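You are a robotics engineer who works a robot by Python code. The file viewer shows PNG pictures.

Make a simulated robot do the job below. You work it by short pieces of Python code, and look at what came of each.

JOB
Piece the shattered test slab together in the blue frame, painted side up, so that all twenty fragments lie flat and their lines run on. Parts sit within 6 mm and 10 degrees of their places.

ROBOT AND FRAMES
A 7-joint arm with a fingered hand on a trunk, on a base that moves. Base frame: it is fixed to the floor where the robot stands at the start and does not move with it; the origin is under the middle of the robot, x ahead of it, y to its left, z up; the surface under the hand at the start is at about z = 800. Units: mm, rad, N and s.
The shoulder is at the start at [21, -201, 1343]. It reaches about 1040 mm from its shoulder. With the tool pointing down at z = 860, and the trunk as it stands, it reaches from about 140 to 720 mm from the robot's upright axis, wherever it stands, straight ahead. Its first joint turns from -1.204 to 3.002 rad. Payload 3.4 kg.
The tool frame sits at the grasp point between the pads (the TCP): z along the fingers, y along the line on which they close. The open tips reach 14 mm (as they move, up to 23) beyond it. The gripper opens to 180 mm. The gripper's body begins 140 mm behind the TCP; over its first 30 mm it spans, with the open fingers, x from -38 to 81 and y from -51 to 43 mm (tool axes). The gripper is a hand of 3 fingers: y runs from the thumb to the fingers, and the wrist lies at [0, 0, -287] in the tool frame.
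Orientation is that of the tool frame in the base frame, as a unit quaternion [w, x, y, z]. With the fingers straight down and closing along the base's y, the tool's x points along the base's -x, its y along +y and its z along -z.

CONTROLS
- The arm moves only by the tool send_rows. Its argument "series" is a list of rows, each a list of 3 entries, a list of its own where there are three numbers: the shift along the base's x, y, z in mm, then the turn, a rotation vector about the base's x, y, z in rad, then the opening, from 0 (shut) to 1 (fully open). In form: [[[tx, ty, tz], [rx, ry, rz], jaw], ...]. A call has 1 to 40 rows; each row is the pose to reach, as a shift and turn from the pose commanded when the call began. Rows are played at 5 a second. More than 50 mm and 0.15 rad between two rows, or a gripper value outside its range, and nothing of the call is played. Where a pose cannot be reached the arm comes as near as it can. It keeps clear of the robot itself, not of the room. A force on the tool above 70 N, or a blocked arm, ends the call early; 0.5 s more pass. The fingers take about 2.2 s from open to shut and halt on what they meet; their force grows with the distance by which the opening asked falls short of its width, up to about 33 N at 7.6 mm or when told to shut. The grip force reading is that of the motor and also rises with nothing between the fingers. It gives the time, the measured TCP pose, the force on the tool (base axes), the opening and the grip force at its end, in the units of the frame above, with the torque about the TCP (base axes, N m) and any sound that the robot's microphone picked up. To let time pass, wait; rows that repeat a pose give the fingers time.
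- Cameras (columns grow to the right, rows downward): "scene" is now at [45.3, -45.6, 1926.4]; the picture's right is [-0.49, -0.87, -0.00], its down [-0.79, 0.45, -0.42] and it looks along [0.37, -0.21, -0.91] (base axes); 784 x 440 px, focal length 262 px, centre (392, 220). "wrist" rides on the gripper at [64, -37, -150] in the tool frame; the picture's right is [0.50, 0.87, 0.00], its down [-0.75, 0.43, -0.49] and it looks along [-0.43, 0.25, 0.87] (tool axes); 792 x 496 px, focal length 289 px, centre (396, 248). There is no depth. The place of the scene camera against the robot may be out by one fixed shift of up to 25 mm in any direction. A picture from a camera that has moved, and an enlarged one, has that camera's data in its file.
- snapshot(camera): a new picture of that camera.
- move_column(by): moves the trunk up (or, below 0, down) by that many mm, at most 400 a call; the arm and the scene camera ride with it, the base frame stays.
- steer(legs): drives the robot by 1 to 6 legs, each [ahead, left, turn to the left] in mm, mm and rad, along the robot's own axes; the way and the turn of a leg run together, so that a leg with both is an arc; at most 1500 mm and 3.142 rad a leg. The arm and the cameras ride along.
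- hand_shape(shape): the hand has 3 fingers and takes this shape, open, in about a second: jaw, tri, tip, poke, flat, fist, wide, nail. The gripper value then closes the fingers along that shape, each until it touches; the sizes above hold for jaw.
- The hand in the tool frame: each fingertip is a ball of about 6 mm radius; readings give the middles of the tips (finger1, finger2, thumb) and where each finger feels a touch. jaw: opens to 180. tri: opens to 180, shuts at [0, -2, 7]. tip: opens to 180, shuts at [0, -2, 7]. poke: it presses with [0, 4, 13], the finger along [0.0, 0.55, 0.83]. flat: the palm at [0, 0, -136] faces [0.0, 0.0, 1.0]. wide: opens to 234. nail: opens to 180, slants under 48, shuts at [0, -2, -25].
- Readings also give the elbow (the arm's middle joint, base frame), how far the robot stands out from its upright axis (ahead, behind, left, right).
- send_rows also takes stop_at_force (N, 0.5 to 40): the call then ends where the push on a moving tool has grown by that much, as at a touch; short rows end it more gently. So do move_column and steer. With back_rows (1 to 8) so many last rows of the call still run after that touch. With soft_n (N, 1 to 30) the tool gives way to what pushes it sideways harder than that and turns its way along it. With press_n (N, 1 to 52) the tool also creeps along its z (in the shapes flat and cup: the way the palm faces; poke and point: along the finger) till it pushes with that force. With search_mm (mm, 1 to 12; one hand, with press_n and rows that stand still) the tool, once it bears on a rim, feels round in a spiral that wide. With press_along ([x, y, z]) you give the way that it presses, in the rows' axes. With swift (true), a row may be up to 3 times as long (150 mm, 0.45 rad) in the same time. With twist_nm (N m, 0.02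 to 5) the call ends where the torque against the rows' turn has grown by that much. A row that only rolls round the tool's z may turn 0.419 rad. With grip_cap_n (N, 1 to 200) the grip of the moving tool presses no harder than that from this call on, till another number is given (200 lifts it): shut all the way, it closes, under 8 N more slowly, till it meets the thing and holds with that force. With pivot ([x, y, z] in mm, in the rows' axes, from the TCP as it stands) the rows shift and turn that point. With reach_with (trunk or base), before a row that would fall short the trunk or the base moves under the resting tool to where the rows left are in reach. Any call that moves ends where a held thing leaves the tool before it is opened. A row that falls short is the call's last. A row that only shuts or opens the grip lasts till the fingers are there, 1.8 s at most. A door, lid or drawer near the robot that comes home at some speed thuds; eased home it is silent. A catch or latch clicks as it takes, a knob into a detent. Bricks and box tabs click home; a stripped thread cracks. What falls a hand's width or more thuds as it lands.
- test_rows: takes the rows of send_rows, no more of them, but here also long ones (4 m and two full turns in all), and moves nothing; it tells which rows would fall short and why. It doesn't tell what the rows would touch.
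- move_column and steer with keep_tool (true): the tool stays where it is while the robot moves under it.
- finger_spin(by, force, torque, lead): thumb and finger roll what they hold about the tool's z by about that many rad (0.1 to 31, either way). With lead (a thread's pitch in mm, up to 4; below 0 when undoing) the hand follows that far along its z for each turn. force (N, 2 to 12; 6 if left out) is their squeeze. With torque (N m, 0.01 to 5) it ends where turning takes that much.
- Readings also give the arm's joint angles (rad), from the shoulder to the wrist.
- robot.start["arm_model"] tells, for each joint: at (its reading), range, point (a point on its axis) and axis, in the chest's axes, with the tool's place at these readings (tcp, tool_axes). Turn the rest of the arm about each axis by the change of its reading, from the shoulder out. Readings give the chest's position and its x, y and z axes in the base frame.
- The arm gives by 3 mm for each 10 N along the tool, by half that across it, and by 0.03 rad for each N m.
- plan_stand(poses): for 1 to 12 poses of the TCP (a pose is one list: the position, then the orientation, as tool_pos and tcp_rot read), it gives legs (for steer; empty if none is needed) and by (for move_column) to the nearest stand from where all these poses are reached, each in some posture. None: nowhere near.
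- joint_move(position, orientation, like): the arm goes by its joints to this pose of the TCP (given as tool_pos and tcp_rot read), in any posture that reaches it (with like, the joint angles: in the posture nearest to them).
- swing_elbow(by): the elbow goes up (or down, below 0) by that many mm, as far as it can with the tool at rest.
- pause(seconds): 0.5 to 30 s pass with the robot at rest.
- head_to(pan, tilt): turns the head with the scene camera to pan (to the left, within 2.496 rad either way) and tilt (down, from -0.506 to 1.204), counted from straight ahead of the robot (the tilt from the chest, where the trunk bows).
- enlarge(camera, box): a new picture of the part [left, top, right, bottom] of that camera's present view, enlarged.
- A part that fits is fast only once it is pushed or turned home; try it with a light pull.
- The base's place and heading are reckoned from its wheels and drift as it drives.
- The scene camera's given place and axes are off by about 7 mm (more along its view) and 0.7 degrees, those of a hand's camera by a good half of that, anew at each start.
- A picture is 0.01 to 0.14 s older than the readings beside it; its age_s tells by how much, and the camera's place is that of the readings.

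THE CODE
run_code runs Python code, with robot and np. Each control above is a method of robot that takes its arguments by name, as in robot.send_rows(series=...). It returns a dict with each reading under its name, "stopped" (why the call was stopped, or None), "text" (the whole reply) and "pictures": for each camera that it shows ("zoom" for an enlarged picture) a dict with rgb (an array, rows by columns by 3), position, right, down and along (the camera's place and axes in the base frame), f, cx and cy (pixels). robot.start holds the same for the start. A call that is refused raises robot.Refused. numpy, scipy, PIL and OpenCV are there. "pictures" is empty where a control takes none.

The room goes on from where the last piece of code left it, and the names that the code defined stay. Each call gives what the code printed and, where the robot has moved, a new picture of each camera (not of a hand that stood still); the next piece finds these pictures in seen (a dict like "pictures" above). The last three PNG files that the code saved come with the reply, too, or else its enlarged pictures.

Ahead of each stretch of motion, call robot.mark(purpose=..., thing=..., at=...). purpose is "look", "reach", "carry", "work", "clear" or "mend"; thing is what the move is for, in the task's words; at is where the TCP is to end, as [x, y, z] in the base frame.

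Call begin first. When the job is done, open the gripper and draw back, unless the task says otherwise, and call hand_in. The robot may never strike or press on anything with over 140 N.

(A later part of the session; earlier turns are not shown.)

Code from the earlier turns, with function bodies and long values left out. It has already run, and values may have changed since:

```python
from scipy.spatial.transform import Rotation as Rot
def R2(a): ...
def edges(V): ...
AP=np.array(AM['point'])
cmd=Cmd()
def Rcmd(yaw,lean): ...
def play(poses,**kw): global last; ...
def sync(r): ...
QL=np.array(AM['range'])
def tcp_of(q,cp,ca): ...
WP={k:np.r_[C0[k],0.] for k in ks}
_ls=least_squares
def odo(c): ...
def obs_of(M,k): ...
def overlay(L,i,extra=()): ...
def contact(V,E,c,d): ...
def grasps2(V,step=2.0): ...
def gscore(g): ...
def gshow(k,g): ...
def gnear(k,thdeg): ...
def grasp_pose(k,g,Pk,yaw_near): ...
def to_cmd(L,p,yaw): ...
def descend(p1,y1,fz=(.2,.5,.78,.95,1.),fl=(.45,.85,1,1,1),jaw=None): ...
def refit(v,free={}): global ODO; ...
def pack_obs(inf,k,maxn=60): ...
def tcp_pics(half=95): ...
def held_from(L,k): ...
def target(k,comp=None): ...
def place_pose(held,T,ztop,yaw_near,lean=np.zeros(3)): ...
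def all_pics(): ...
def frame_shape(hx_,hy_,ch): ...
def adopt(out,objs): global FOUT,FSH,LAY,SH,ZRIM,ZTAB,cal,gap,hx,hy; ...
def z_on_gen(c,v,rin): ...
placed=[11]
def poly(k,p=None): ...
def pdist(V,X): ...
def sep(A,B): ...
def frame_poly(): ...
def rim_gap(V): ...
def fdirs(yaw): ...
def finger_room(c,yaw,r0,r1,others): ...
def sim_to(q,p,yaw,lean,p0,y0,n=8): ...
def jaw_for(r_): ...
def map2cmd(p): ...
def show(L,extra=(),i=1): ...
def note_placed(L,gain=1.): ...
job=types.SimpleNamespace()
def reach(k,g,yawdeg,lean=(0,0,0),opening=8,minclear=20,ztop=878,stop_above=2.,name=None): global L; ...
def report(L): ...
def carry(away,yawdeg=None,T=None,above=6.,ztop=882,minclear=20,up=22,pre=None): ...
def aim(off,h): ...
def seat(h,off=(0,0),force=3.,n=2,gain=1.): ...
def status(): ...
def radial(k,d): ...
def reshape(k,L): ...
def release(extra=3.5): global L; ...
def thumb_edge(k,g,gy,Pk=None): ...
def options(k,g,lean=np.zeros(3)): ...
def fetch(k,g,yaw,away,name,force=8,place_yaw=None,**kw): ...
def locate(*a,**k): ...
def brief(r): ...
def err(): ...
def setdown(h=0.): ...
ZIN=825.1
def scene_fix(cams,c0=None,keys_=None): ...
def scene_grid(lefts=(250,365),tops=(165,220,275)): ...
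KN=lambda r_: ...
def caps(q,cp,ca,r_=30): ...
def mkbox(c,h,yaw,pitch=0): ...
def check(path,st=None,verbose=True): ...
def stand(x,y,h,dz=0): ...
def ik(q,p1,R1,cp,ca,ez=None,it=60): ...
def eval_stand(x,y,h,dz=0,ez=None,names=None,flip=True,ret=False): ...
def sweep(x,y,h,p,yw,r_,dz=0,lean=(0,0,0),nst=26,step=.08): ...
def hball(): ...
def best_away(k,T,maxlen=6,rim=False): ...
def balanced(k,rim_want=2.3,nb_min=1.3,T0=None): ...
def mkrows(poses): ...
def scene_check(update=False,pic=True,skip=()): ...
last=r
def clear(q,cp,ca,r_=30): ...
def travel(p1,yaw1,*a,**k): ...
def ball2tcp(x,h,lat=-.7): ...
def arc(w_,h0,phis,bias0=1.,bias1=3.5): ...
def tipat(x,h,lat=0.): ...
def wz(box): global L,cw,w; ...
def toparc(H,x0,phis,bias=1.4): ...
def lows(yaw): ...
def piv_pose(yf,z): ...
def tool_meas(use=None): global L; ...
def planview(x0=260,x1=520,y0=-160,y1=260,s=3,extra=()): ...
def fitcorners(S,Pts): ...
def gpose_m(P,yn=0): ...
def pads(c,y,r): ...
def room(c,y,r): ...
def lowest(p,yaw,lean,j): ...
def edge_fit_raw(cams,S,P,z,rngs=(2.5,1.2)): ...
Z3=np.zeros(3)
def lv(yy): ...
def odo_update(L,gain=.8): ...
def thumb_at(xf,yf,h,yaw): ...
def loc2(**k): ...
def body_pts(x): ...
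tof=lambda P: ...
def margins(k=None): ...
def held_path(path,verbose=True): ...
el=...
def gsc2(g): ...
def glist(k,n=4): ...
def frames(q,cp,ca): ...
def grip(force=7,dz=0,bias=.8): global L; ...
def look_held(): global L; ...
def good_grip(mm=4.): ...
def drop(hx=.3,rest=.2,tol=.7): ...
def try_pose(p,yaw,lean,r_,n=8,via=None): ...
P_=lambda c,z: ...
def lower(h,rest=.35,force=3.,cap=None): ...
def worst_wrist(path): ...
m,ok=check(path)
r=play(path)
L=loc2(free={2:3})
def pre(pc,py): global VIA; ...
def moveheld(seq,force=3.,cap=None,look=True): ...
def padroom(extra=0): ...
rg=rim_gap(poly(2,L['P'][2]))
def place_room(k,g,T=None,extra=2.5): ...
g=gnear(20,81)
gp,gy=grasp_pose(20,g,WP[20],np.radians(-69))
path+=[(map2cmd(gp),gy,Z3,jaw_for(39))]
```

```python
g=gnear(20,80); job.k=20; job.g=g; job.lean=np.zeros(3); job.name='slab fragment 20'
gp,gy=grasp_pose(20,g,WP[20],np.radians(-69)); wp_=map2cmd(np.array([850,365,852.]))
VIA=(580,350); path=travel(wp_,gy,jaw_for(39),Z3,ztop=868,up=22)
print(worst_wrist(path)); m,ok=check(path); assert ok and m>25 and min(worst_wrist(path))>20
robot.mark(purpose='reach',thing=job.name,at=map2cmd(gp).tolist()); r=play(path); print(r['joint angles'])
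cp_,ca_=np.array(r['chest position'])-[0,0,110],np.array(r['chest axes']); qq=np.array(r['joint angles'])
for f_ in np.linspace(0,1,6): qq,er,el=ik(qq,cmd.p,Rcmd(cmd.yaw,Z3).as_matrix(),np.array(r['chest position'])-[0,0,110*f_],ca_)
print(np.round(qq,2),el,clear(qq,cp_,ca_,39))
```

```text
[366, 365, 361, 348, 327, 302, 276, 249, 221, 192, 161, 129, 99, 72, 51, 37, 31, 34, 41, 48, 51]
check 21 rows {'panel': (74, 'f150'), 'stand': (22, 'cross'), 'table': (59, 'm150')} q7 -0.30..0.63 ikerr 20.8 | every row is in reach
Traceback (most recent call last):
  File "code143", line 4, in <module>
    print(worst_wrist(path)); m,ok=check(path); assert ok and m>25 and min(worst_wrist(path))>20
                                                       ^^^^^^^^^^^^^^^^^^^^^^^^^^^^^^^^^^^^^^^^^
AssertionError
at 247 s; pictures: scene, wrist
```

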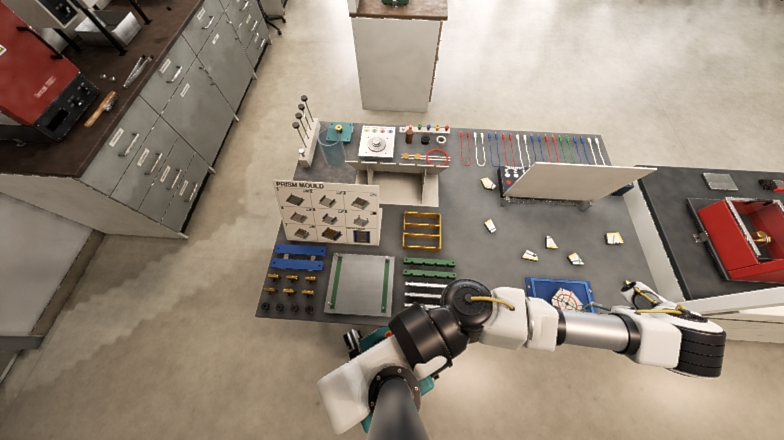

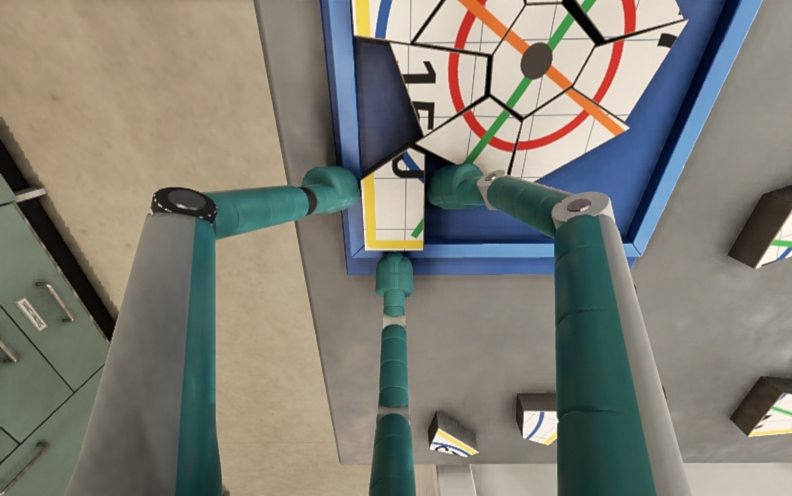

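```python
wp_=map2cmd(np.array([830,348,852.]))
VIA=(560,370); path=travel(wp_,gy,jaw_for(39),Z3,ztop=868,up=22)
print(worst_wrist(path)); m,ok=check(path)
qq=np.array(last['joint angles']); cp_,ca_=np.array(last['chest position']),np.array(last['chest axes'])
for p_,y_,l_,j_ in path[::2]+path[-1:]:
    qq,er,el=ik(qq,p_,Rcmd(y_,l_).as_matrix(),cp_,ca_); print(np.round(p_),np.round(qq,2),round(er,1),np.round(el))
```

```text
[366, 365, 361, 350, 331, 308, 285, 260, 234, 206, 178, 147, 118, 92, 68, 50, 36, 29, 28, 29, 30]
check 21 rows {'panel': (73, 'f150'), 'stand': (37, 'cross'), 'table': (59, 'm150')} q7 -0.30..0.48 ikerr 0.3 | every row is in reach
[ 330. -104.  835.] [ 1.28  2.28 -2.41  1.31  2.27 -0.67 -0.3 ] 0.2 [ 224.  127. 1387.]
[333. -97. 853.] [ 1.2   2.29 -2.35  1.37  2.28 -0.66 -0.29] 0.0 [ 224.  130. 1408.]
[361. -41. 859.] [ 1.01  2.26 -2.27  1.61  2.25 -0.51 -0.18] 0.0 [ 251.  139. 1446.]
[405.  36. 863.] [ 0.71  2.18 -2.09  1.86  2.16 -0.31  0.01] 0.1 [ 311.  160. 1483.]
[453. 110. 866.] [ 0.26  2.11 -1.76  2.04  2.02 -0.11  0.27] 0.0 [ 394.  201. 1505.]
[507. 181. 868.] [-0.33  2.14 -1.26  2.13  2.03  0.07  0.43] 0.0 [ 485.  274. 1510.]
[568. 245. 867.] [-0.58  2.22 -0.93  2.13  2.11  0.05  0.45] 0.0 [ 527.  330. 1510.]
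[638. 299. 865.] [-0.65  2.24 -0.69  2.03  2.09 -0.11  0.49] 0.0 [ 540.  347. 1504.]
[718. 338. 861.] [-0.68  2.12 -0.43  1.83  2.04 -0.39  0.44] 0.1 [ 542.  323. 1471.]
[799. 353. 856.] [-0.91  1.98 -0.01  1.53  2.04 -0.67  0.25] 0.0 [ 552.  309. 1412.]
[830. 352. 850.] [-1.09  1.98  0.2   1.37  2.09 -0.74  0.13] 0.0 [ 563.  321. 1388.]
[830. 352. 850.] [-1.09  1.98  0.2   1.37  2.09 -0.74  0.13] 0.0 [ 563.  321. 1388.]
at 247 s; pictures: scene, wrist
```

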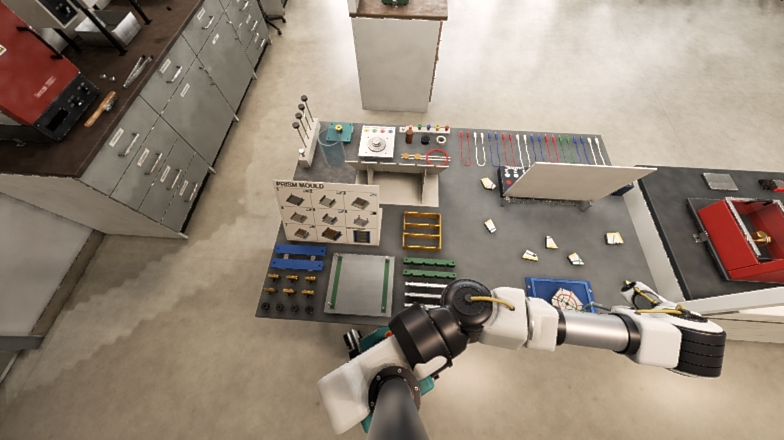

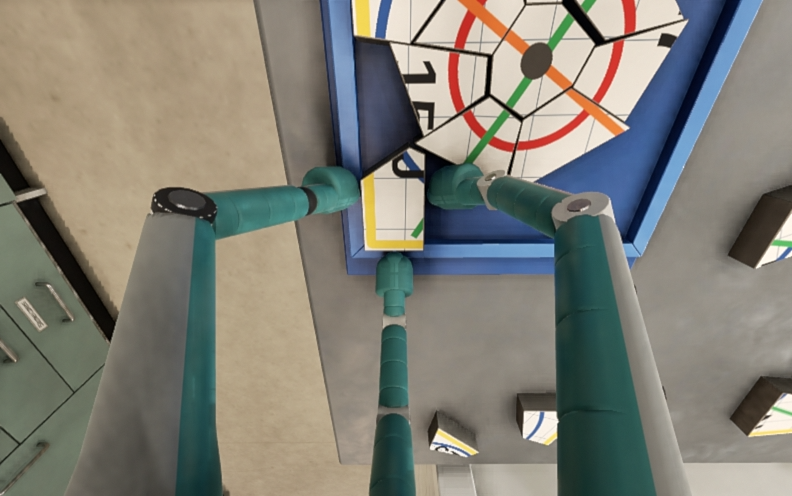

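```python
robot.mark(purpose='reach',thing=job.name,at=map2cmd(gp).tolist()); r=play(path); print(r['joint angles'],r['chest position'])
L=loc2(free={20:3}); print(list(L['P']),L['d'],L['p']); show(L,i=0)
cp_,ca_=np.array(r['chest position']),np.array(r['chest axes'])
for dzc in (0,110,160):
    qq=np.array(r['joint angles'])
    for f_ in np.linspace(0,1,6): qq,er,el=ik(qq,cmd.p,Rcmd(cmd.yaw,Z3).as_matrix(),cp_-[0,0,dzc*f_],ca_)
    for P in ([830,348,852],[880,335,848],[920,300,845],[930,258,840],[930,258,822]):
        qq,er,el=ik(qq,map2cmd(np.array(P,float)),Rcmd(cmd.yaw,Z3).as_matrix(),cp_-[0,0,dzc],ca_); cl=clear(qq,cp_-[0,0,dzc],ca_,39)
        print(dzc,P,np.round(qq,2),round(er,1),np.round(el),sorted((v[0],k,v[1]) for k,v in cl.items() if k!='table')[:2])
```

```text
t 251.7 stop None pos [828.9, 353.1, 849.3] F [-0.3, -0.6, -0.4] gap 65.7 grip 0.1 q7 0.15 elbow [ 564.  330. 1399.] radii [40.1 39.  39.6] touch z [] []
[-1.009, 1.997, 0.094, 1.426, 2.101, -0.703, 0.148] [107.5, 660.8, 1342.8]
  tool-cmd [-2.4 -7.3  0.3] {20: ([-0.3, 0.3, 0.2], 133, 0.09)}
[5, 20] [-2.29977605e+00 -3.04368448e+00  9.25445583e-01 -1.24591206e-03
  1.64037953e-03 -4.55254857e-04] [827.85290198 345.18638423 850.81736408]
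0 [830, 348, 852] [-1.05  2.    0.13  1.39  2.11 -0.72  0.13] 0.3 [ 569.  324. 1395.] [(38, 'stand', 'cross'), (85, 'panel', 'palm')]
0 [880, 335, 848] [-1.11  2.11  0.08  1.2   2.33 -0.66 -0.02] 51.2 [ 578.  341. 1392.] [(52, 'stand', 'cross'), (77, 'panel', 'palm')]
0 [920, 300, 845] [-1.11  2.08  0.08  1.1   2.33 -0.66 -0.07] 88.1 [ 575.  335. 1389.] [(43, 'panel', 'f270'), (86, 'stand', 'cross')]
0 [930, 258, 840] [-1.11  2.03  0.08  1.06  2.33 -0.66 -0.14] 94.2 [ 567.  319. 1382.] [(8, 'panel', 'f270'), (62, 'legL', 'm270')]
0 [930, 258, 822] [-1.11  2.01  0.06  1.13  2.3  -0.61 -0.12] 87.2 [ 564.  313. 1379.] [(6, 'panel', 'f270'), (41, 'legL', 'm270')]
110 [830, 348, 852] [-0.58  2.02 -0.15  1.52  2.11 -0.88  0.15] 0.0 [ 536.  300. 1351.] [(38, 'stand', 'cross'), (85, 'panel', 'palm')]
110 [880, 335, 848] [-0.88  2.    0.16  1.24  2.16 -0.99  0.01] 0.1 [ 560.  320. 1313.] [(50, 'stand', 'cross'), (84, 'panel', 'palm')]
110 [920, 300, 845] [-1.11  2.14  0.14  0.9   2.52 -1.01 -0.28] 11.8 [ 584.  355. 1289.] [(54, 'panel', 'f270'), (74, 'tbox', 'm150')]
110 [930, 258, 840] [-1.11  2.07  0.2   0.82  2.43 -1.01 -0.32] 44.0 [ 576.  336. 1281.] [(25, 'panel', 'f270'), (56, 'tbox', 'm150')]
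110 [930, 258, 822] [-1.11  2.07  0.17  0.85  2.43 -0.95 -0.3 ] 54.6 [ 575.  335. 1280.] [(22, 'panel', 'f270'), (46, 'tbox', 'm150')]
160 [830, 348, 852] [-0.43  2.06 -0.22  1.55  2.14 -0.96  0.13] 0.0 [ 521.  296. 1328.] [(38, 'stand', 'cross'), (85, 'panel', 'palm')]
160 [880, 335, 848] [-0.71  2.02  0.07  1.28  2.16 -1.07  0.02] 0.0 [ 548.  313. 1289.] [(50, 'stand', 'cross'), (84, 'panel', 'palm')]
160 [920, 300, 845] [-1.03  2.05  0.32  0.92  2.26 -1.17 -0.19] 0.0 [ 576.  343. 1251.] [(56, 'panel', 'f270'), (73, 'tbox', 'm150')]
160 [930, 258, 840] [-1.11  2.09  0.24  0.73  2.45 -1.16 -0.36] 15.6 [ 579.  344. 1235.] [(24, 'panel', 'f270'), (41, 'tbox', 'm150')]
160 [930, 258, 822] [-1.11  2.08  0.22  0.77  2.45 -1.11 -0.35] 24.7 [ 578.  342. 1234.] [(22, 'panel', 'f270'), (31, 'tbox', 'm150')]
at 252 s; pictures: scene, wrist, a.png
```

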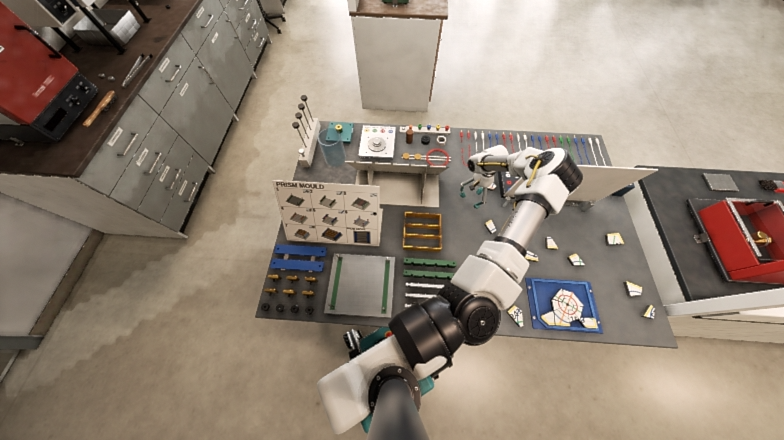

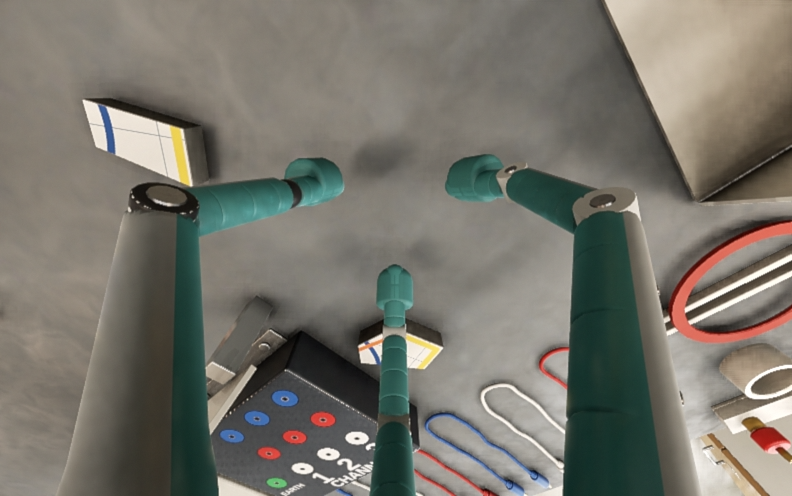

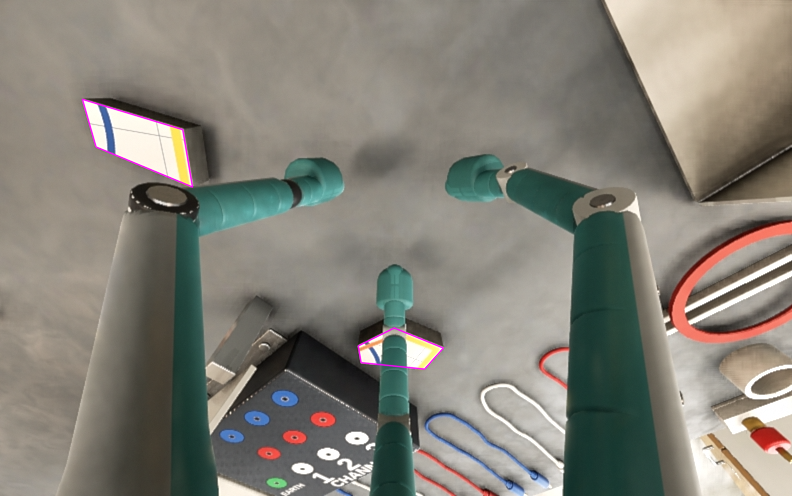

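```python
def ik2(qs,p1,R1_,cp_,ca_):
    lo,hi=QL[:,0]+.01,QL[:,1]-.01; qs=np.clip(qs,lo+1e-4,hi-1e-4)
    def f(q):
        p,R=tcp_of(q,cp_,ca_); return np.r_[p-p1,300*Rot.from_matrix(R1_@R.T).as_rotvec(),.6*(q-qs)]
    s=_ls(f,qs,bounds=(lo,hi)); F=frames(s.x,cp_,ca_); return s.x,np.linalg.norm(s.fun[:6]),F[3][0]@AP[3]+F[3][1]
print(QL[0])
for dzc in (110,160,200,240):
    qq=np.array(r['joint angles'])
    for f_ in np.linspace(0,1,6): qq,er,el=ik2(qq,cmd.p,Rcmd(cmd.yaw,Z3).as_matrix(),cp_-[0,0,dzc*f_],ca_)
    for P in ([880,335,848],[900,320,848],[920,300,845],[928,275,845],[930,258,840],[930,258,822]):
        qq,er,el=ik2(qq,map2cmd(np.array(P,float)),Rcmd(cmd.yaw,Z3).as_matrix(),cp_-[0,0,dzc],ca_); cl=clear(qq,cp_-[0,0,dzc],ca_,39)
        if P[1] in (300,258): print(dzc,P,np.round(qq,2),round(er,1),np.round(el),sorted((v[0],k,v[1]) for k,v in cl.items() if k!='table')[:3])
print(robot.plan_stand(poses=[np.r_[map2cmd(gp),np.roll(Rcmd(gy,Z3).as_quat(),1)].tolist()])['text'])
```

```text
[-1.15192  2.96706]
110 [920, 300, 845] [-1.14  2.1   0.25  0.9   2.42 -1.05 -0.25] 4.2 [ 587.  362. 1286.] [(55, 'panel', 'f270'), (74, 'tbox', 'm150'), (80, 'legL', 'm270')]
110 [930, 258, 840] [-1.14  2.04  0.26  0.86  2.4  -1.03 -0.3 ] 18.5 [ 580.  345. 1279.] [(18, 'panel', 'f270'), (41, 'tbox', 'm150'), (44, 'legL', 'm270')]
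110 [930, 258, 822] [-1.14  2.03  0.24  0.91  2.39 -0.98 -0.28] 24.2 [ 579.  341. 1277.] [(16, 'panel', 'f270'), (33, 'tbox', 'm150'), (37, 'legL', 'm270')]
160 [920, 300, 845] [-1.02  2.08  0.25  0.91  2.34 -1.15 -0.22] 0.0 [ 579.  351. 1256.] [(56, 'panel', 'f270'), (73, 'tbox', 'm150'), (80, 'legL', 'm270')]
160 [930, 258, 840] [-1.14  2.07  0.31  0.74  2.4  -1.19 -0.35] 5.7 [ 584.  354. 1233.] [(21, 'panel', 'f270'), (36, 'tbox', 'm150'), (45, 'legL', 'm270')]
160 [930, 258, 822] [-1.14  2.06  0.29  0.78  2.4  -1.13 -0.33] 9.8 [ 583.  351. 1232.] [(18, 'panel', 'f270'), (28, 'tbox', 'm150'), (36, 'legL', 'f270')]
200 [920, 300, 845] [-0.91  2.09  0.19  0.93  2.34 -1.2  -0.21] 0.0 [ 572.  349. 1237.] [(56, 'panel', 'f270'), (73, 'tbox', 'm150'), (80, 'legL', 'm270')]
200 [930, 258, 840] [-1.11  2.08  0.34  0.66  2.38 -1.29 -0.37] 0.0 [ 585.  359. 1201.] [(24, 'panel', 'f270'), (34, 'tbox', 'm150'), (46, 'legL', 'm270')]
200 [930, 258, 822] [-1.14  2.08  0.35  0.68  2.39 -1.25 -0.36] 1.4 [ 586.  358. 1195.] [(21, 'panel', 'f270'), (25, 'tbox', 'm150'), (37, 'legL', 'f270')]
240 [920, 300, 845] [-0.82  2.12  0.14  0.92  2.35 -1.26 -0.22] 0.0 [ 567.  349. 1216.] [(56, 'panel', 'f270'), (73, 'tbox', 'm150'), (80, 'legL', 'm270')]
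240 [930, 258, 840] [-1.02  2.1   0.29  0.66  2.38 -1.35 -0.37] 0.0 [ 581.  359. 1181.] [(24, 'panel', 'f270'), (34, 'tbox', 'm150'), (46, 'legL', 'm270')]
240 [930, 258, 822] [-1.06  2.09  0.3   0.67  2.39 -1.32 -0.37] 0.0 [ 583.  360. 1173.] [(22, 'panel', 'f270'), (24, 'tbox', 'm150'), (37, 'legL', 'f270')]
legs: [[-75.0, -150.0, 0.0]]
by: -300.0
at 252 s; pictures: scene, wrist
```

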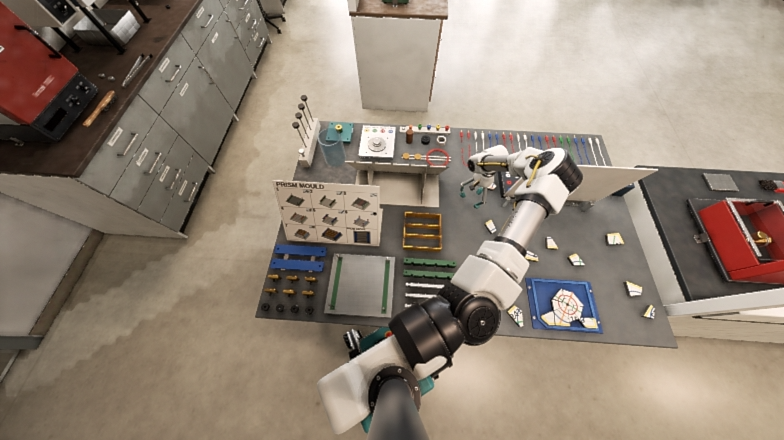

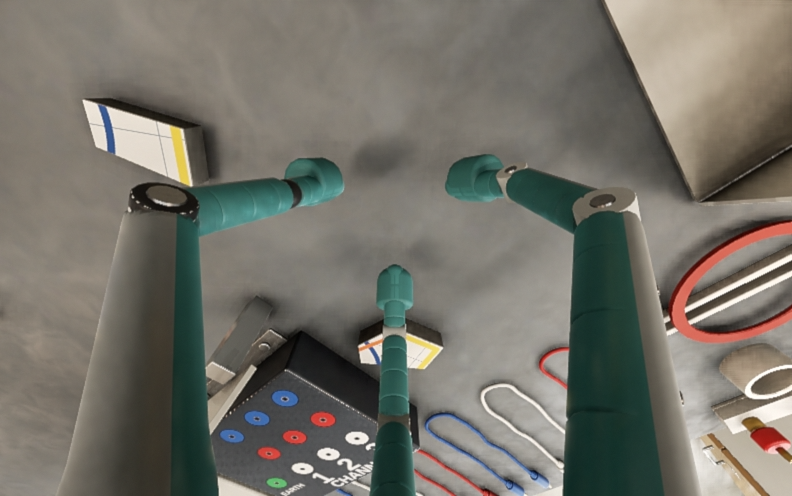

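```python
WP[20]=L['P'][20].copy()
r=robot.move_column(by=-200,keep_tool=True); last=r; brief(r); print(r['joint angles'],r['chest position'],r['chest axes'])
sync(r); print(cmd.p,np.degrees(cmd.yaw),np.degrees(cmd.lean))
L=loc2(free={20:3}); print(list(L['P']),L['d'],L['p'])
gp,gy=grasp_pose(20,g,WP[20],L['yaw']); p1,y1=to_cmd(L,gp+[0,0,2],gy)
VIA=(p1[0]-10,cmd.p[1]-8); path=travel(p1+[0,0,19],y1,jaw_for(39),Z3,ztop=846)+[(p1+[0,0,z_],y1,Z3,jaw_for(39)) for z_ in (9,2,0)]
ik_old=ik
def ik(q,p1,R1_,cp_,ca_,**k):
    q2,er,el=ik_old(q,p1,R1_,cp_,ca_,**k)
    return (q2,er,el) if er<1 or abs(q[6])>2.95 else ik2(np.array(q,float),p1,R1_,cp_,ca_)
print([np.round(x[0]).tolist() for x in path]); m,ok=check(path)
```

```text
t 255.3 stop None pos [829.3, 354.2, 850.5] F [-0.2, 0.4, 0.9] gap 65.7 grip 0.1 q7 0.07 elbow [ 515.  323. 1340.] radii [40.1 39.  39.6] touch z [] []
[-0.108, 2.189, -0.452, 1.662, 2.262, -0.916, 0.066] [135.0, 684.9, 1144.7] [[0.8006, 0.586, -0.1251], [-0.5899, 0.8074, 0.0066], [0.1049, 0.0686, 0.9921]]
[829.3 354.2 850.5] -70.36876214740643 [ 0.2150173  -0.29184846 -0.00031646]
  tool-cmd [-1.3 -9.   0.9] {20: ([-0.1, 0.2, -0.1], 133, 0.13)}
[5, 20] [-4.07849125e-01 -3.02730560e+00  5.18732949e-01 -1.39996979e-03
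  2.37387775e-03  1.47062799e-04] [828.02003615 345.22566157 851.42555725]
[[843.0, 353.0, 850.0], [881.0, 342.0, 847.0], [912.0, 317.0, 845.0], [929.0, 282.0, 843.0], [932.0, 269.0, 842.0], [932.0, 269.0, 832.0], [932.0, 269.0, 825.0], [932.0, 269.0, 823.0]]
check 8 rows {'panel': (26, 'f270'), 'legL': (42, 'f270'), 'stand': (37, 'cross'), 'tbox': (30, 'm150'), 'table': (47, 'm270')} q7 -0.31..0.05 ikerr 0.2 | every row is in reach
at 255 s; pictures: scene, wrist, 1522_zoom.png, 1523_zoom.png, 1524_zoom.png
```

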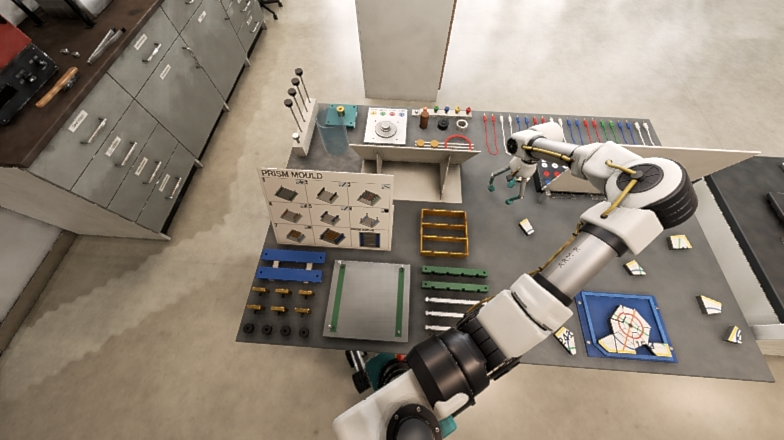

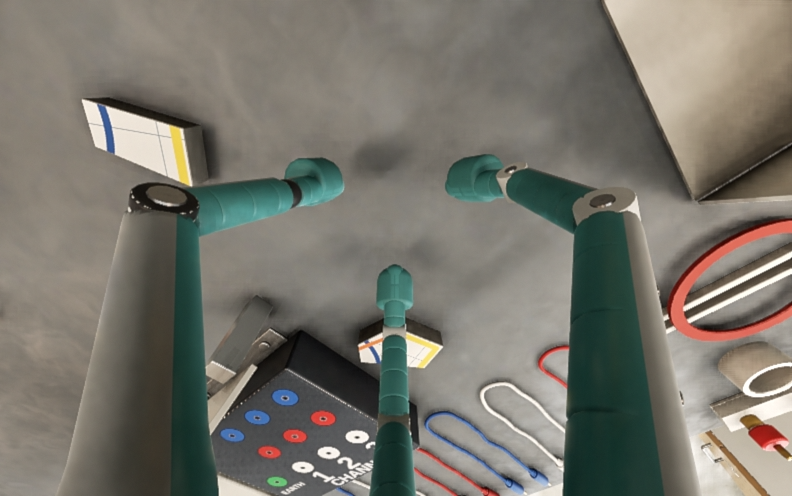

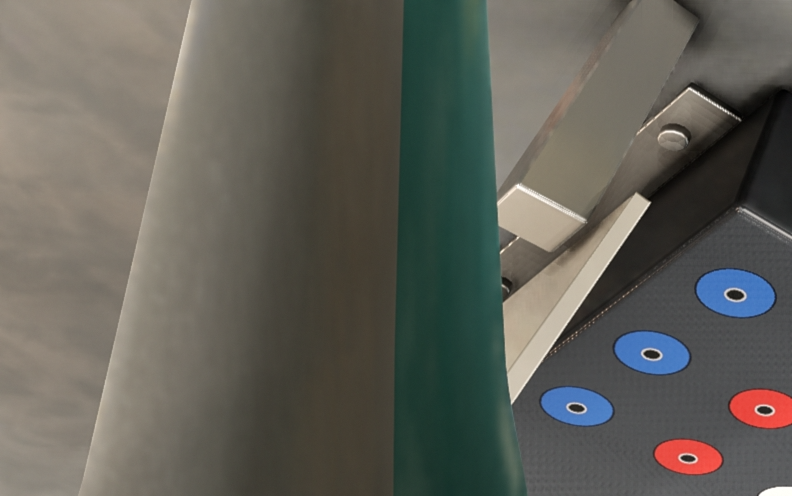

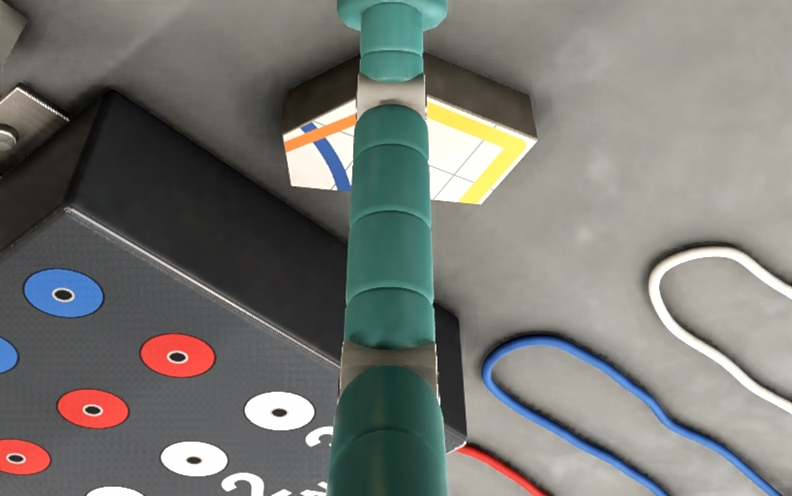

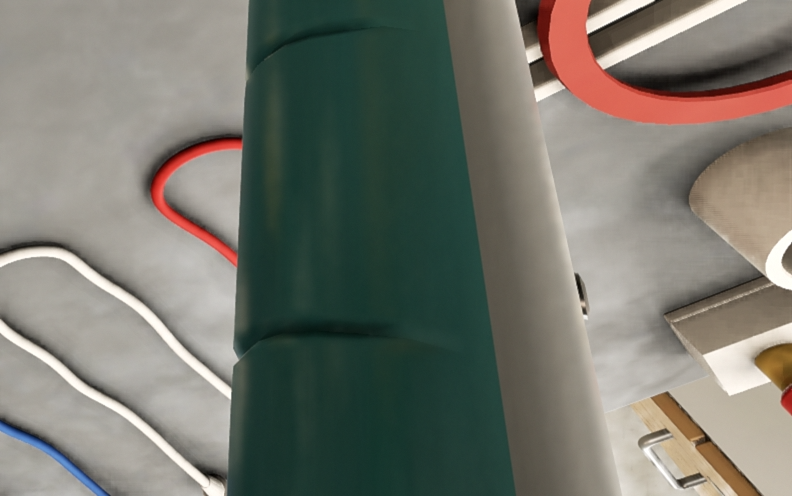

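```python
r=play(path); print(r['joint angles']); assert not r['stopped']
L=loc2(free={20:3}); gp,gy=grasp_pose(20,g,L['P'][20],L['yaw']); print('to grip',np.round(gp-L['p'],2),'%.1f deg'%np.degrees(gy-L['yaw']),np.degrees(L['lean']))
reshape(20,L); grip(9,dz=.5,bias=0); print(last['fingertips'])
```

```text
t 257.5 stop None pos [934.6, 267.6, 822.5] F [0.1, -0.3, 0.5] gap 65.7 grip 0.1 q7 -0.30 elbow [ 586.  341. 1223.] radii [40.1 39.  39.6] touch z [] []
[-0.735, 1.988, 0.168, 0.915, 2.272, -1.211, -0.297]
  tool-cmd [ 2.6 -8.4 -0.2] {20: ([2.2, 2.3, -0.0], 179, 0.03)}
to grip [-2.33  0.99 -0.91] -0.2 deg [0.18689062 0.23454483 0.00038253]
reshape 20 [[-0.01, -0.01], [-0.01, -0.01], [0.04, -0.02], [0.07, -0.1], [-0.02, 0.03]]
t 260.0 stop None pos [928.0, 266.7, 822.9] F [-1.6, -0.2, 0.2] gap 45.1 grip 8.9 q7 -0.27 elbow [ 578.  332. 1225.] radii [25.9 30.3 26.4] touch z [7.2, 7.0, 6.1] []
  tool-cmd [ 0.5 -7.2 -0.9] {20: ([-0.3, 0.3, -1.2], 150, 0.08)}
held [-4.55  5.42  1.57] depth 5.6
contacts (edge, margin, off face) [(4, 23.8, -0.9), (1, 25.2, 0.4), (3, 14.7, 1.0)]
[[22.6, 12.6, 6.9], [-26.0, 15.5, 7.3], [-0.2, -26.4, 6.4]]
at 260 s; pictures: scene, wrist, a.png
```

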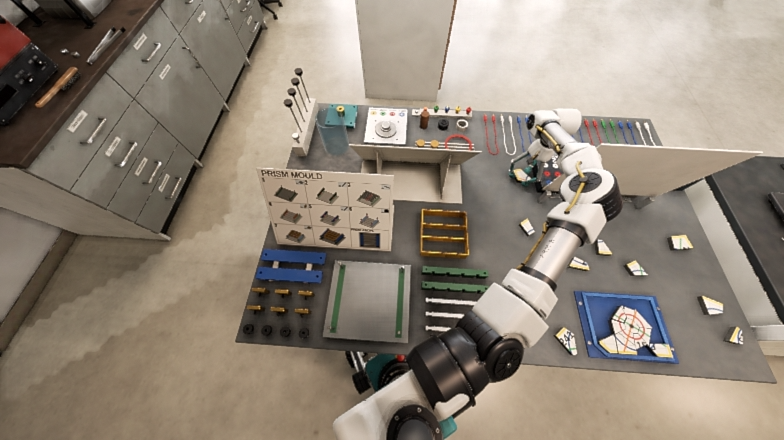

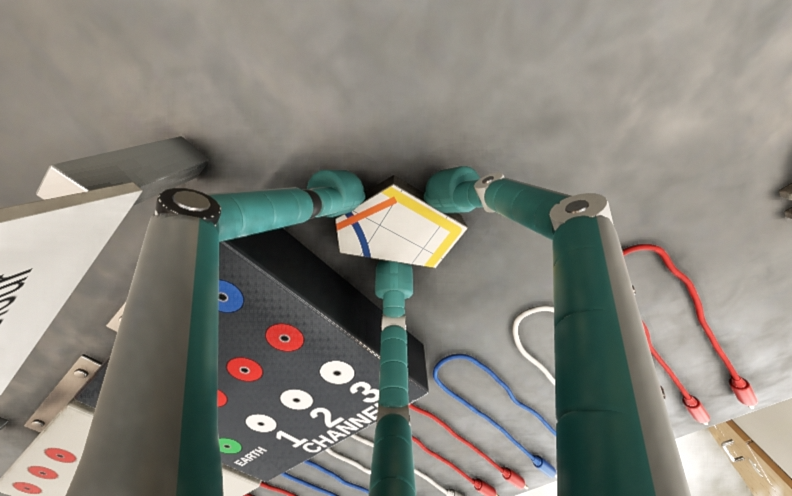

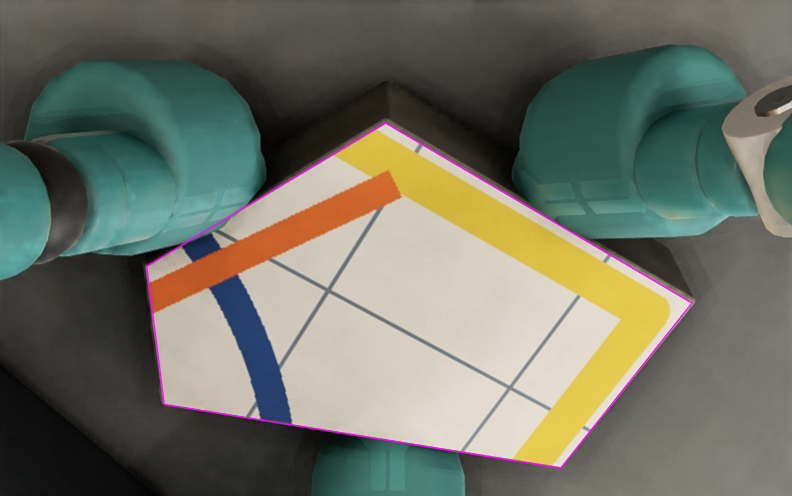

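```python
from scipy.interpolate import splprep, splev
def curve(pts,yaw1,up=24,vmax=42,wmax=.14,jaw1=None,ydelay=0.):
    p0=cmd.p.copy(); out=[]; j=cmd.jaw; jaw1=j if jaw1 is None else jaw1
    if up: out=[(p0+[0,0,up*f_],cmd.yaw,cmd.lean,j) for f_ in (.3,1.)]; p0=p0+[0,0,up]
    P=np.array([p0]+[np.array(x,float) for x in pts]); tck,_=splprep(P.T,s=0,k=min(3,len(P)-1)); B=np.array(splev(np.linspace(0,1,400),tck)).T; al=np.r_[0,np.cumsum(np.linalg.norm(np.diff(B,axis=0),axis=1))]
    for n in range(2,38):
        t=np.arange(n+1)/n; a=min(.5,max(.15,1.5/n)); v=np.minimum(1,np.minimum((t[:-1]+.5/n)/a,(1-t[:-1]-.5/n)/a)); s=np.r_[0,np.cumsum(v)]/v.sum(); sy=np.clip((s-ydelay)/(1-ydelay),0,1)
        if al[-1]*np.diff(s).max()<=vmax and abs(yaw1-cmd.yaw)*np.diff(sy).max()<=wmax: break
    Q=np.array([np.interp(s*al[-1],al,B[:,i]) for i in range(3)]).T
    return out+[(Q[i],cmd.yaw+sy[i]*(yaw1-cmd.yaw),cmd.lean,j+min(1,t[i]*1.25)*(jaw1-j)) for i in range(1,n+1)]
T=target(20,1.)+[.3,-.3,0]
for o in ((0,0),(-1.5,1.),(-2,.5),(-2,1.5)): V=poly(20,T+np.r_[o,0]); print(o,{j:round(sep(V,poly(j)),2) for j in (3,13)},np.round(rim_gap(V)[rim_gap(V)<9],2))
def pre(pc,py): return curve([(912,318,852),(850,352,856),(740,338,860),(590,190,862),pc],py,ydelay=.15)
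path=pre(map2cmd(np.array([447,-93,850.])),cmd.yaw-np.radians(108)); print(worst_wrist(path)); check(path)
```

```text
(0, 0) {3: np.float64(1.91), 13: np.float64(6.77)} [1.18 1.04]
(-1.5, 1.0) {3: np.float64(0.22), 13: np.float64(5.1)} [2.63 2.1 ]
(-2, 0.5) {3: np.float64(0.35), 13: np.float64(5.23)} [3.15 1.63]
(-2, 1.5) {3: np.float64(-0.47), 13: np.float64(4.41)} [3.11 2.63]
[19, 21, 24, 31, 36, 36, 33, 29, 26, 27, 33, 43, 59, 79, 102, 122, 142, 160, 178, 196, 215, 231, 241, 245]
check 24 rows {'panel': (42, 'f270'), 'legL': (58, 'f270'), 'stand': (35, 'cross'), 'tbox': (51, 'm150'), 'table': (54, 'm270')} q7 -0.28..0.60 ikerr 0.1 | every row is in reach
at 260 s; pictures: scene, wrist
```

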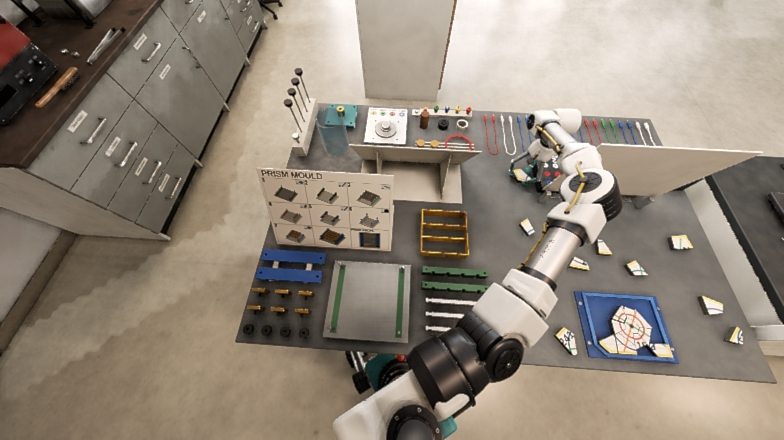

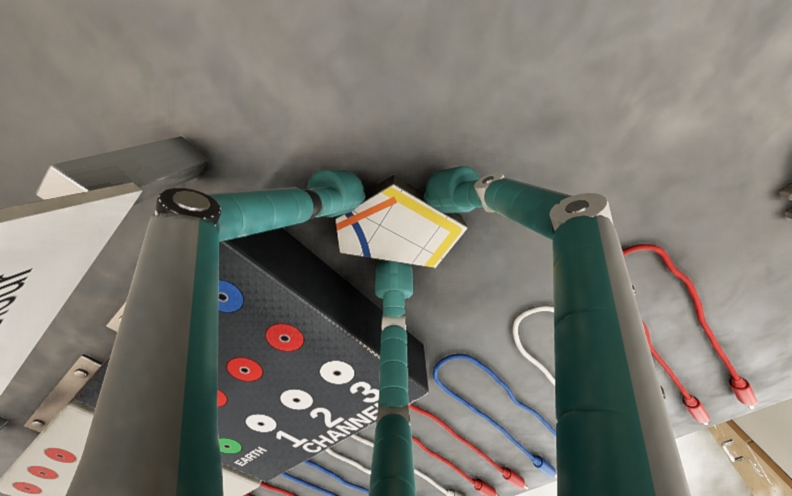

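```python
assert good_grip()
carry((0.,-2.),yawdeg=np.degrees(cmd.yaw)-108,T=T,above=6.,minclear=20,pre=pre); print(last['joint angles']); margins(); print(hball()); padroom()
```

```text
check 24 rows {'panel': (42, 'f270'), 'legL': (58, 'f270'), 'stand': (36, 'cross'), 'tbox': (51, 'm150'), 'table': (54, 'm270')} q7 -0.28..0.60 ikerr 0.1 | every row is in reach
t 266.1 stop None pos [460.2, -83.4, 848.9] F [0.0, 0.0, -0.9] gap 43.9 grip 9.3 q7 0.70 elbow [ 304.  202. 1325.] radii [26.2 30.  25.1] touch z [6.9, 6.9, 5.5] []
  off target [-1.81 -5.85] 0.29 deg above seat 22.0 gaps(paint) {13: 11.09, 3: 6.24} rim [ 3.1  -4.77] ball over neighbours 10.2
  seen {2: 151, 3: 112, 4: 126, 6: 106, 10: 71, 11: 65, 13: 50, 14: 26, 15: 93, 17: 60, 19: 108, 'F': 235, 1: 80, 20: 147} d [-1.6 -1.1  1.1] tilt [-0.8 -0.8]
[0.815, 2.346, -1.862, 1.356, 2.548, -0.946, 0.703]
contacts (edge, margin, off face) [(4, 23.4, 0.6), (1, 25.4, 1.0), (3, 14.5, 1.0)]
[np.float64(2.3987952024160677), -9, -9]
  pad room [(55.8, 3), (26.4, 3), (4.1, 3)]
at 266 s; pictures: scene, wrist, a.png
```

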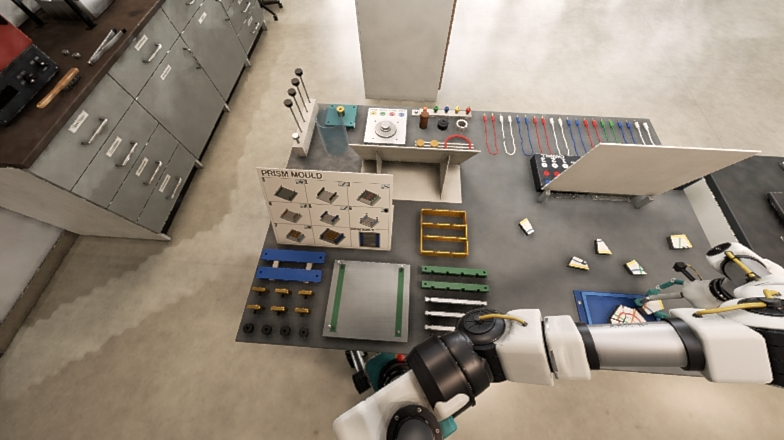

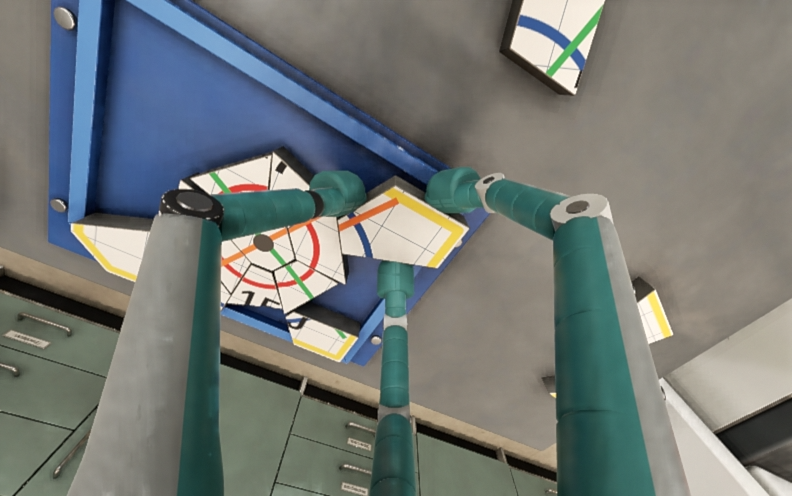

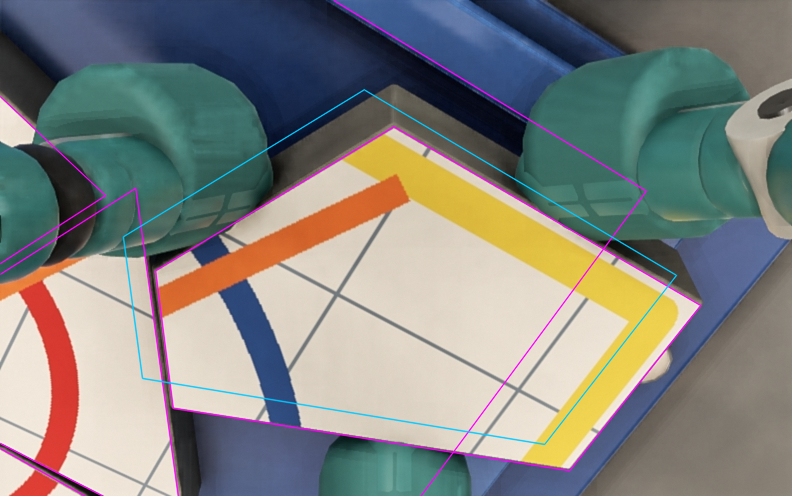

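```python
odo_update(L)
moveheld([((0,-3.5),20),((0,-2.2),16),((-.3,-1.),12.5),((-.7,.4),12.)],cap=6); padroom(); margins()
```

```text
t 267.3 stop None pos [461.0, -76.7, 838.6] F [-0.4, 0.3, -0.8] gap 43.9 grip 5.5 q7 0.72 elbow [ 302.  199. 1326.] radii [27.3 30.  25.9] touch z [7.2, 6.7, 7.5] []
  off target [-0.01  1.1 ] 0.20 deg above seat 12.4 gaps(paint) {13: 6.38, 3: 1.67} rim [1.06 2.11] ball over neighbours 0.5
  seen {2: 119, 3: 125, 4: 103, 6: 100, 10: 76, 11: 88, 13: 69, 14: 34, 15: 105, 17: 72, 19: 106, 'F': 275, 1: 58, 20: 160} d [ 0.1 -1.3 -0.2] tilt [-0.2 -0.7]
  pad room [(52.9, 3), (21.8, 3), (5.6, 3)]
contacts (edge, margin, off face) [(4, 24.3, 0.3), (1, 25.7, -0.1), (3, 13.6, 0.5)]
at 267 s; pictures: scene, wrist, a.png
```

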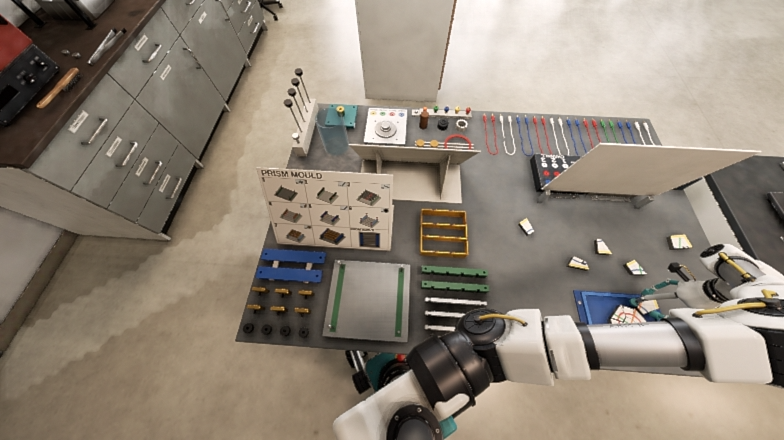

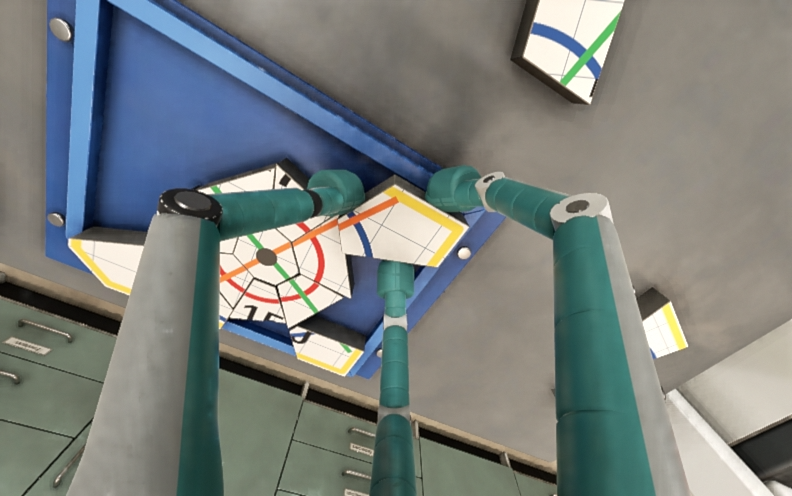

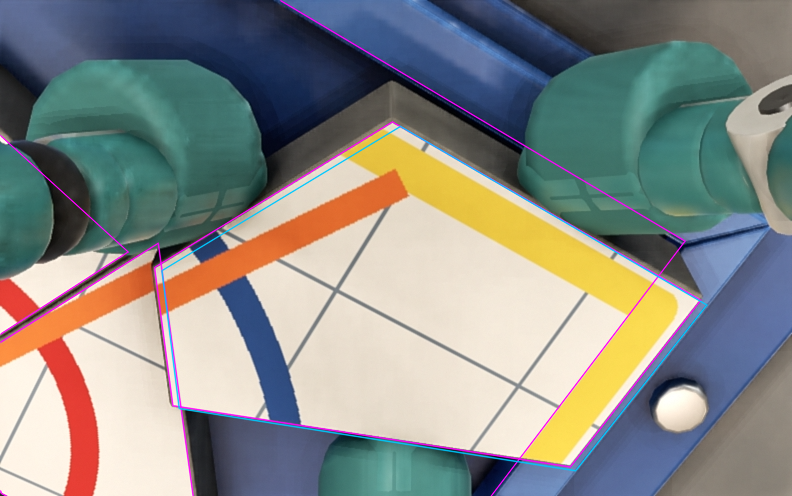

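```python
moveheld([((-.7,.7),11.),((-.7,.7),7.),((-.4,.4),3.5),((0,0),2.)],cap=4.5); padroom(2.5)
if not last['stopped'] and err()[0]<.9 and L['Z'][20]-ZIN<3.2: release(extra=1.8); status()
```

```text
t 268.6 stop None pos [460.7, -78.2, 829.0] F [-0.6, -1.3, -1.3] gap 45.2 grip 4.5 q7 0.72 elbow [ 307.  200. 1319.] radii [27.3 30.5 26.5] touch z [6.4, 6.9, 6.2] []
  off target [-0.27  0.85] -0.07 deg above seat 2.8 gaps(paint) {13: 6.54, 3: 1.7} rim [1.39 1.88] ball over neighbours -9.1
  seen {2: 119, 3: 149, 4: 99, 6: 109, 10: 74, 11: 103, 13: 66, 15: 113, 17: 58, 19: 107, 'F': 291, 1: 48, 20: 168} d [-0.2  1.6 -0.6] tilt [-0.2 -0.7]
  pad room [(55.7, 3), (21.3, 3), (5.9, 3)]
t 269.8 stop None pos [461.1, -78.1, 829.1] F [0.4, -0.6, 0.2] gap 56.4 grip 0.0 q7 0.72 elbow [ 304.  202. 1319.] radii [35.3 35.1 35. ] touch z [] []
  on release moved [ 0.04 -0.14  0.04] tilt [ 0.  -0.1]
  off target [-0.23  0.71] -0.03 deg above seat -0.3 gaps(paint) {13: 6.67, 3: 1.85} rim [1.37 1.76] ball over neighbours -9.3
{11: ([0.3, 0.5], 1.2), 13: ([-0.5, 0.0], 0.8), 7: ([-0.5, -0.4], 0.3), 19: ([-0.4, -0.5], 1.4), 17: ([0.4, -0.6], 0.4), 6: ([-0.8, 0.9], 0.5), 14: ([0.3, -1.5], 0.6), 1: ([3.2, 1.3], -1.1), 4: ([0.2, -0.1], -2.5), 3: ([0.1, 0.5], 0.6), 2: ([-1.3, 0.1], -0.3), 20: ([0.1, 0.4], -0.0)}
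at 270 s; pictures: scene, wrist, a.png
```

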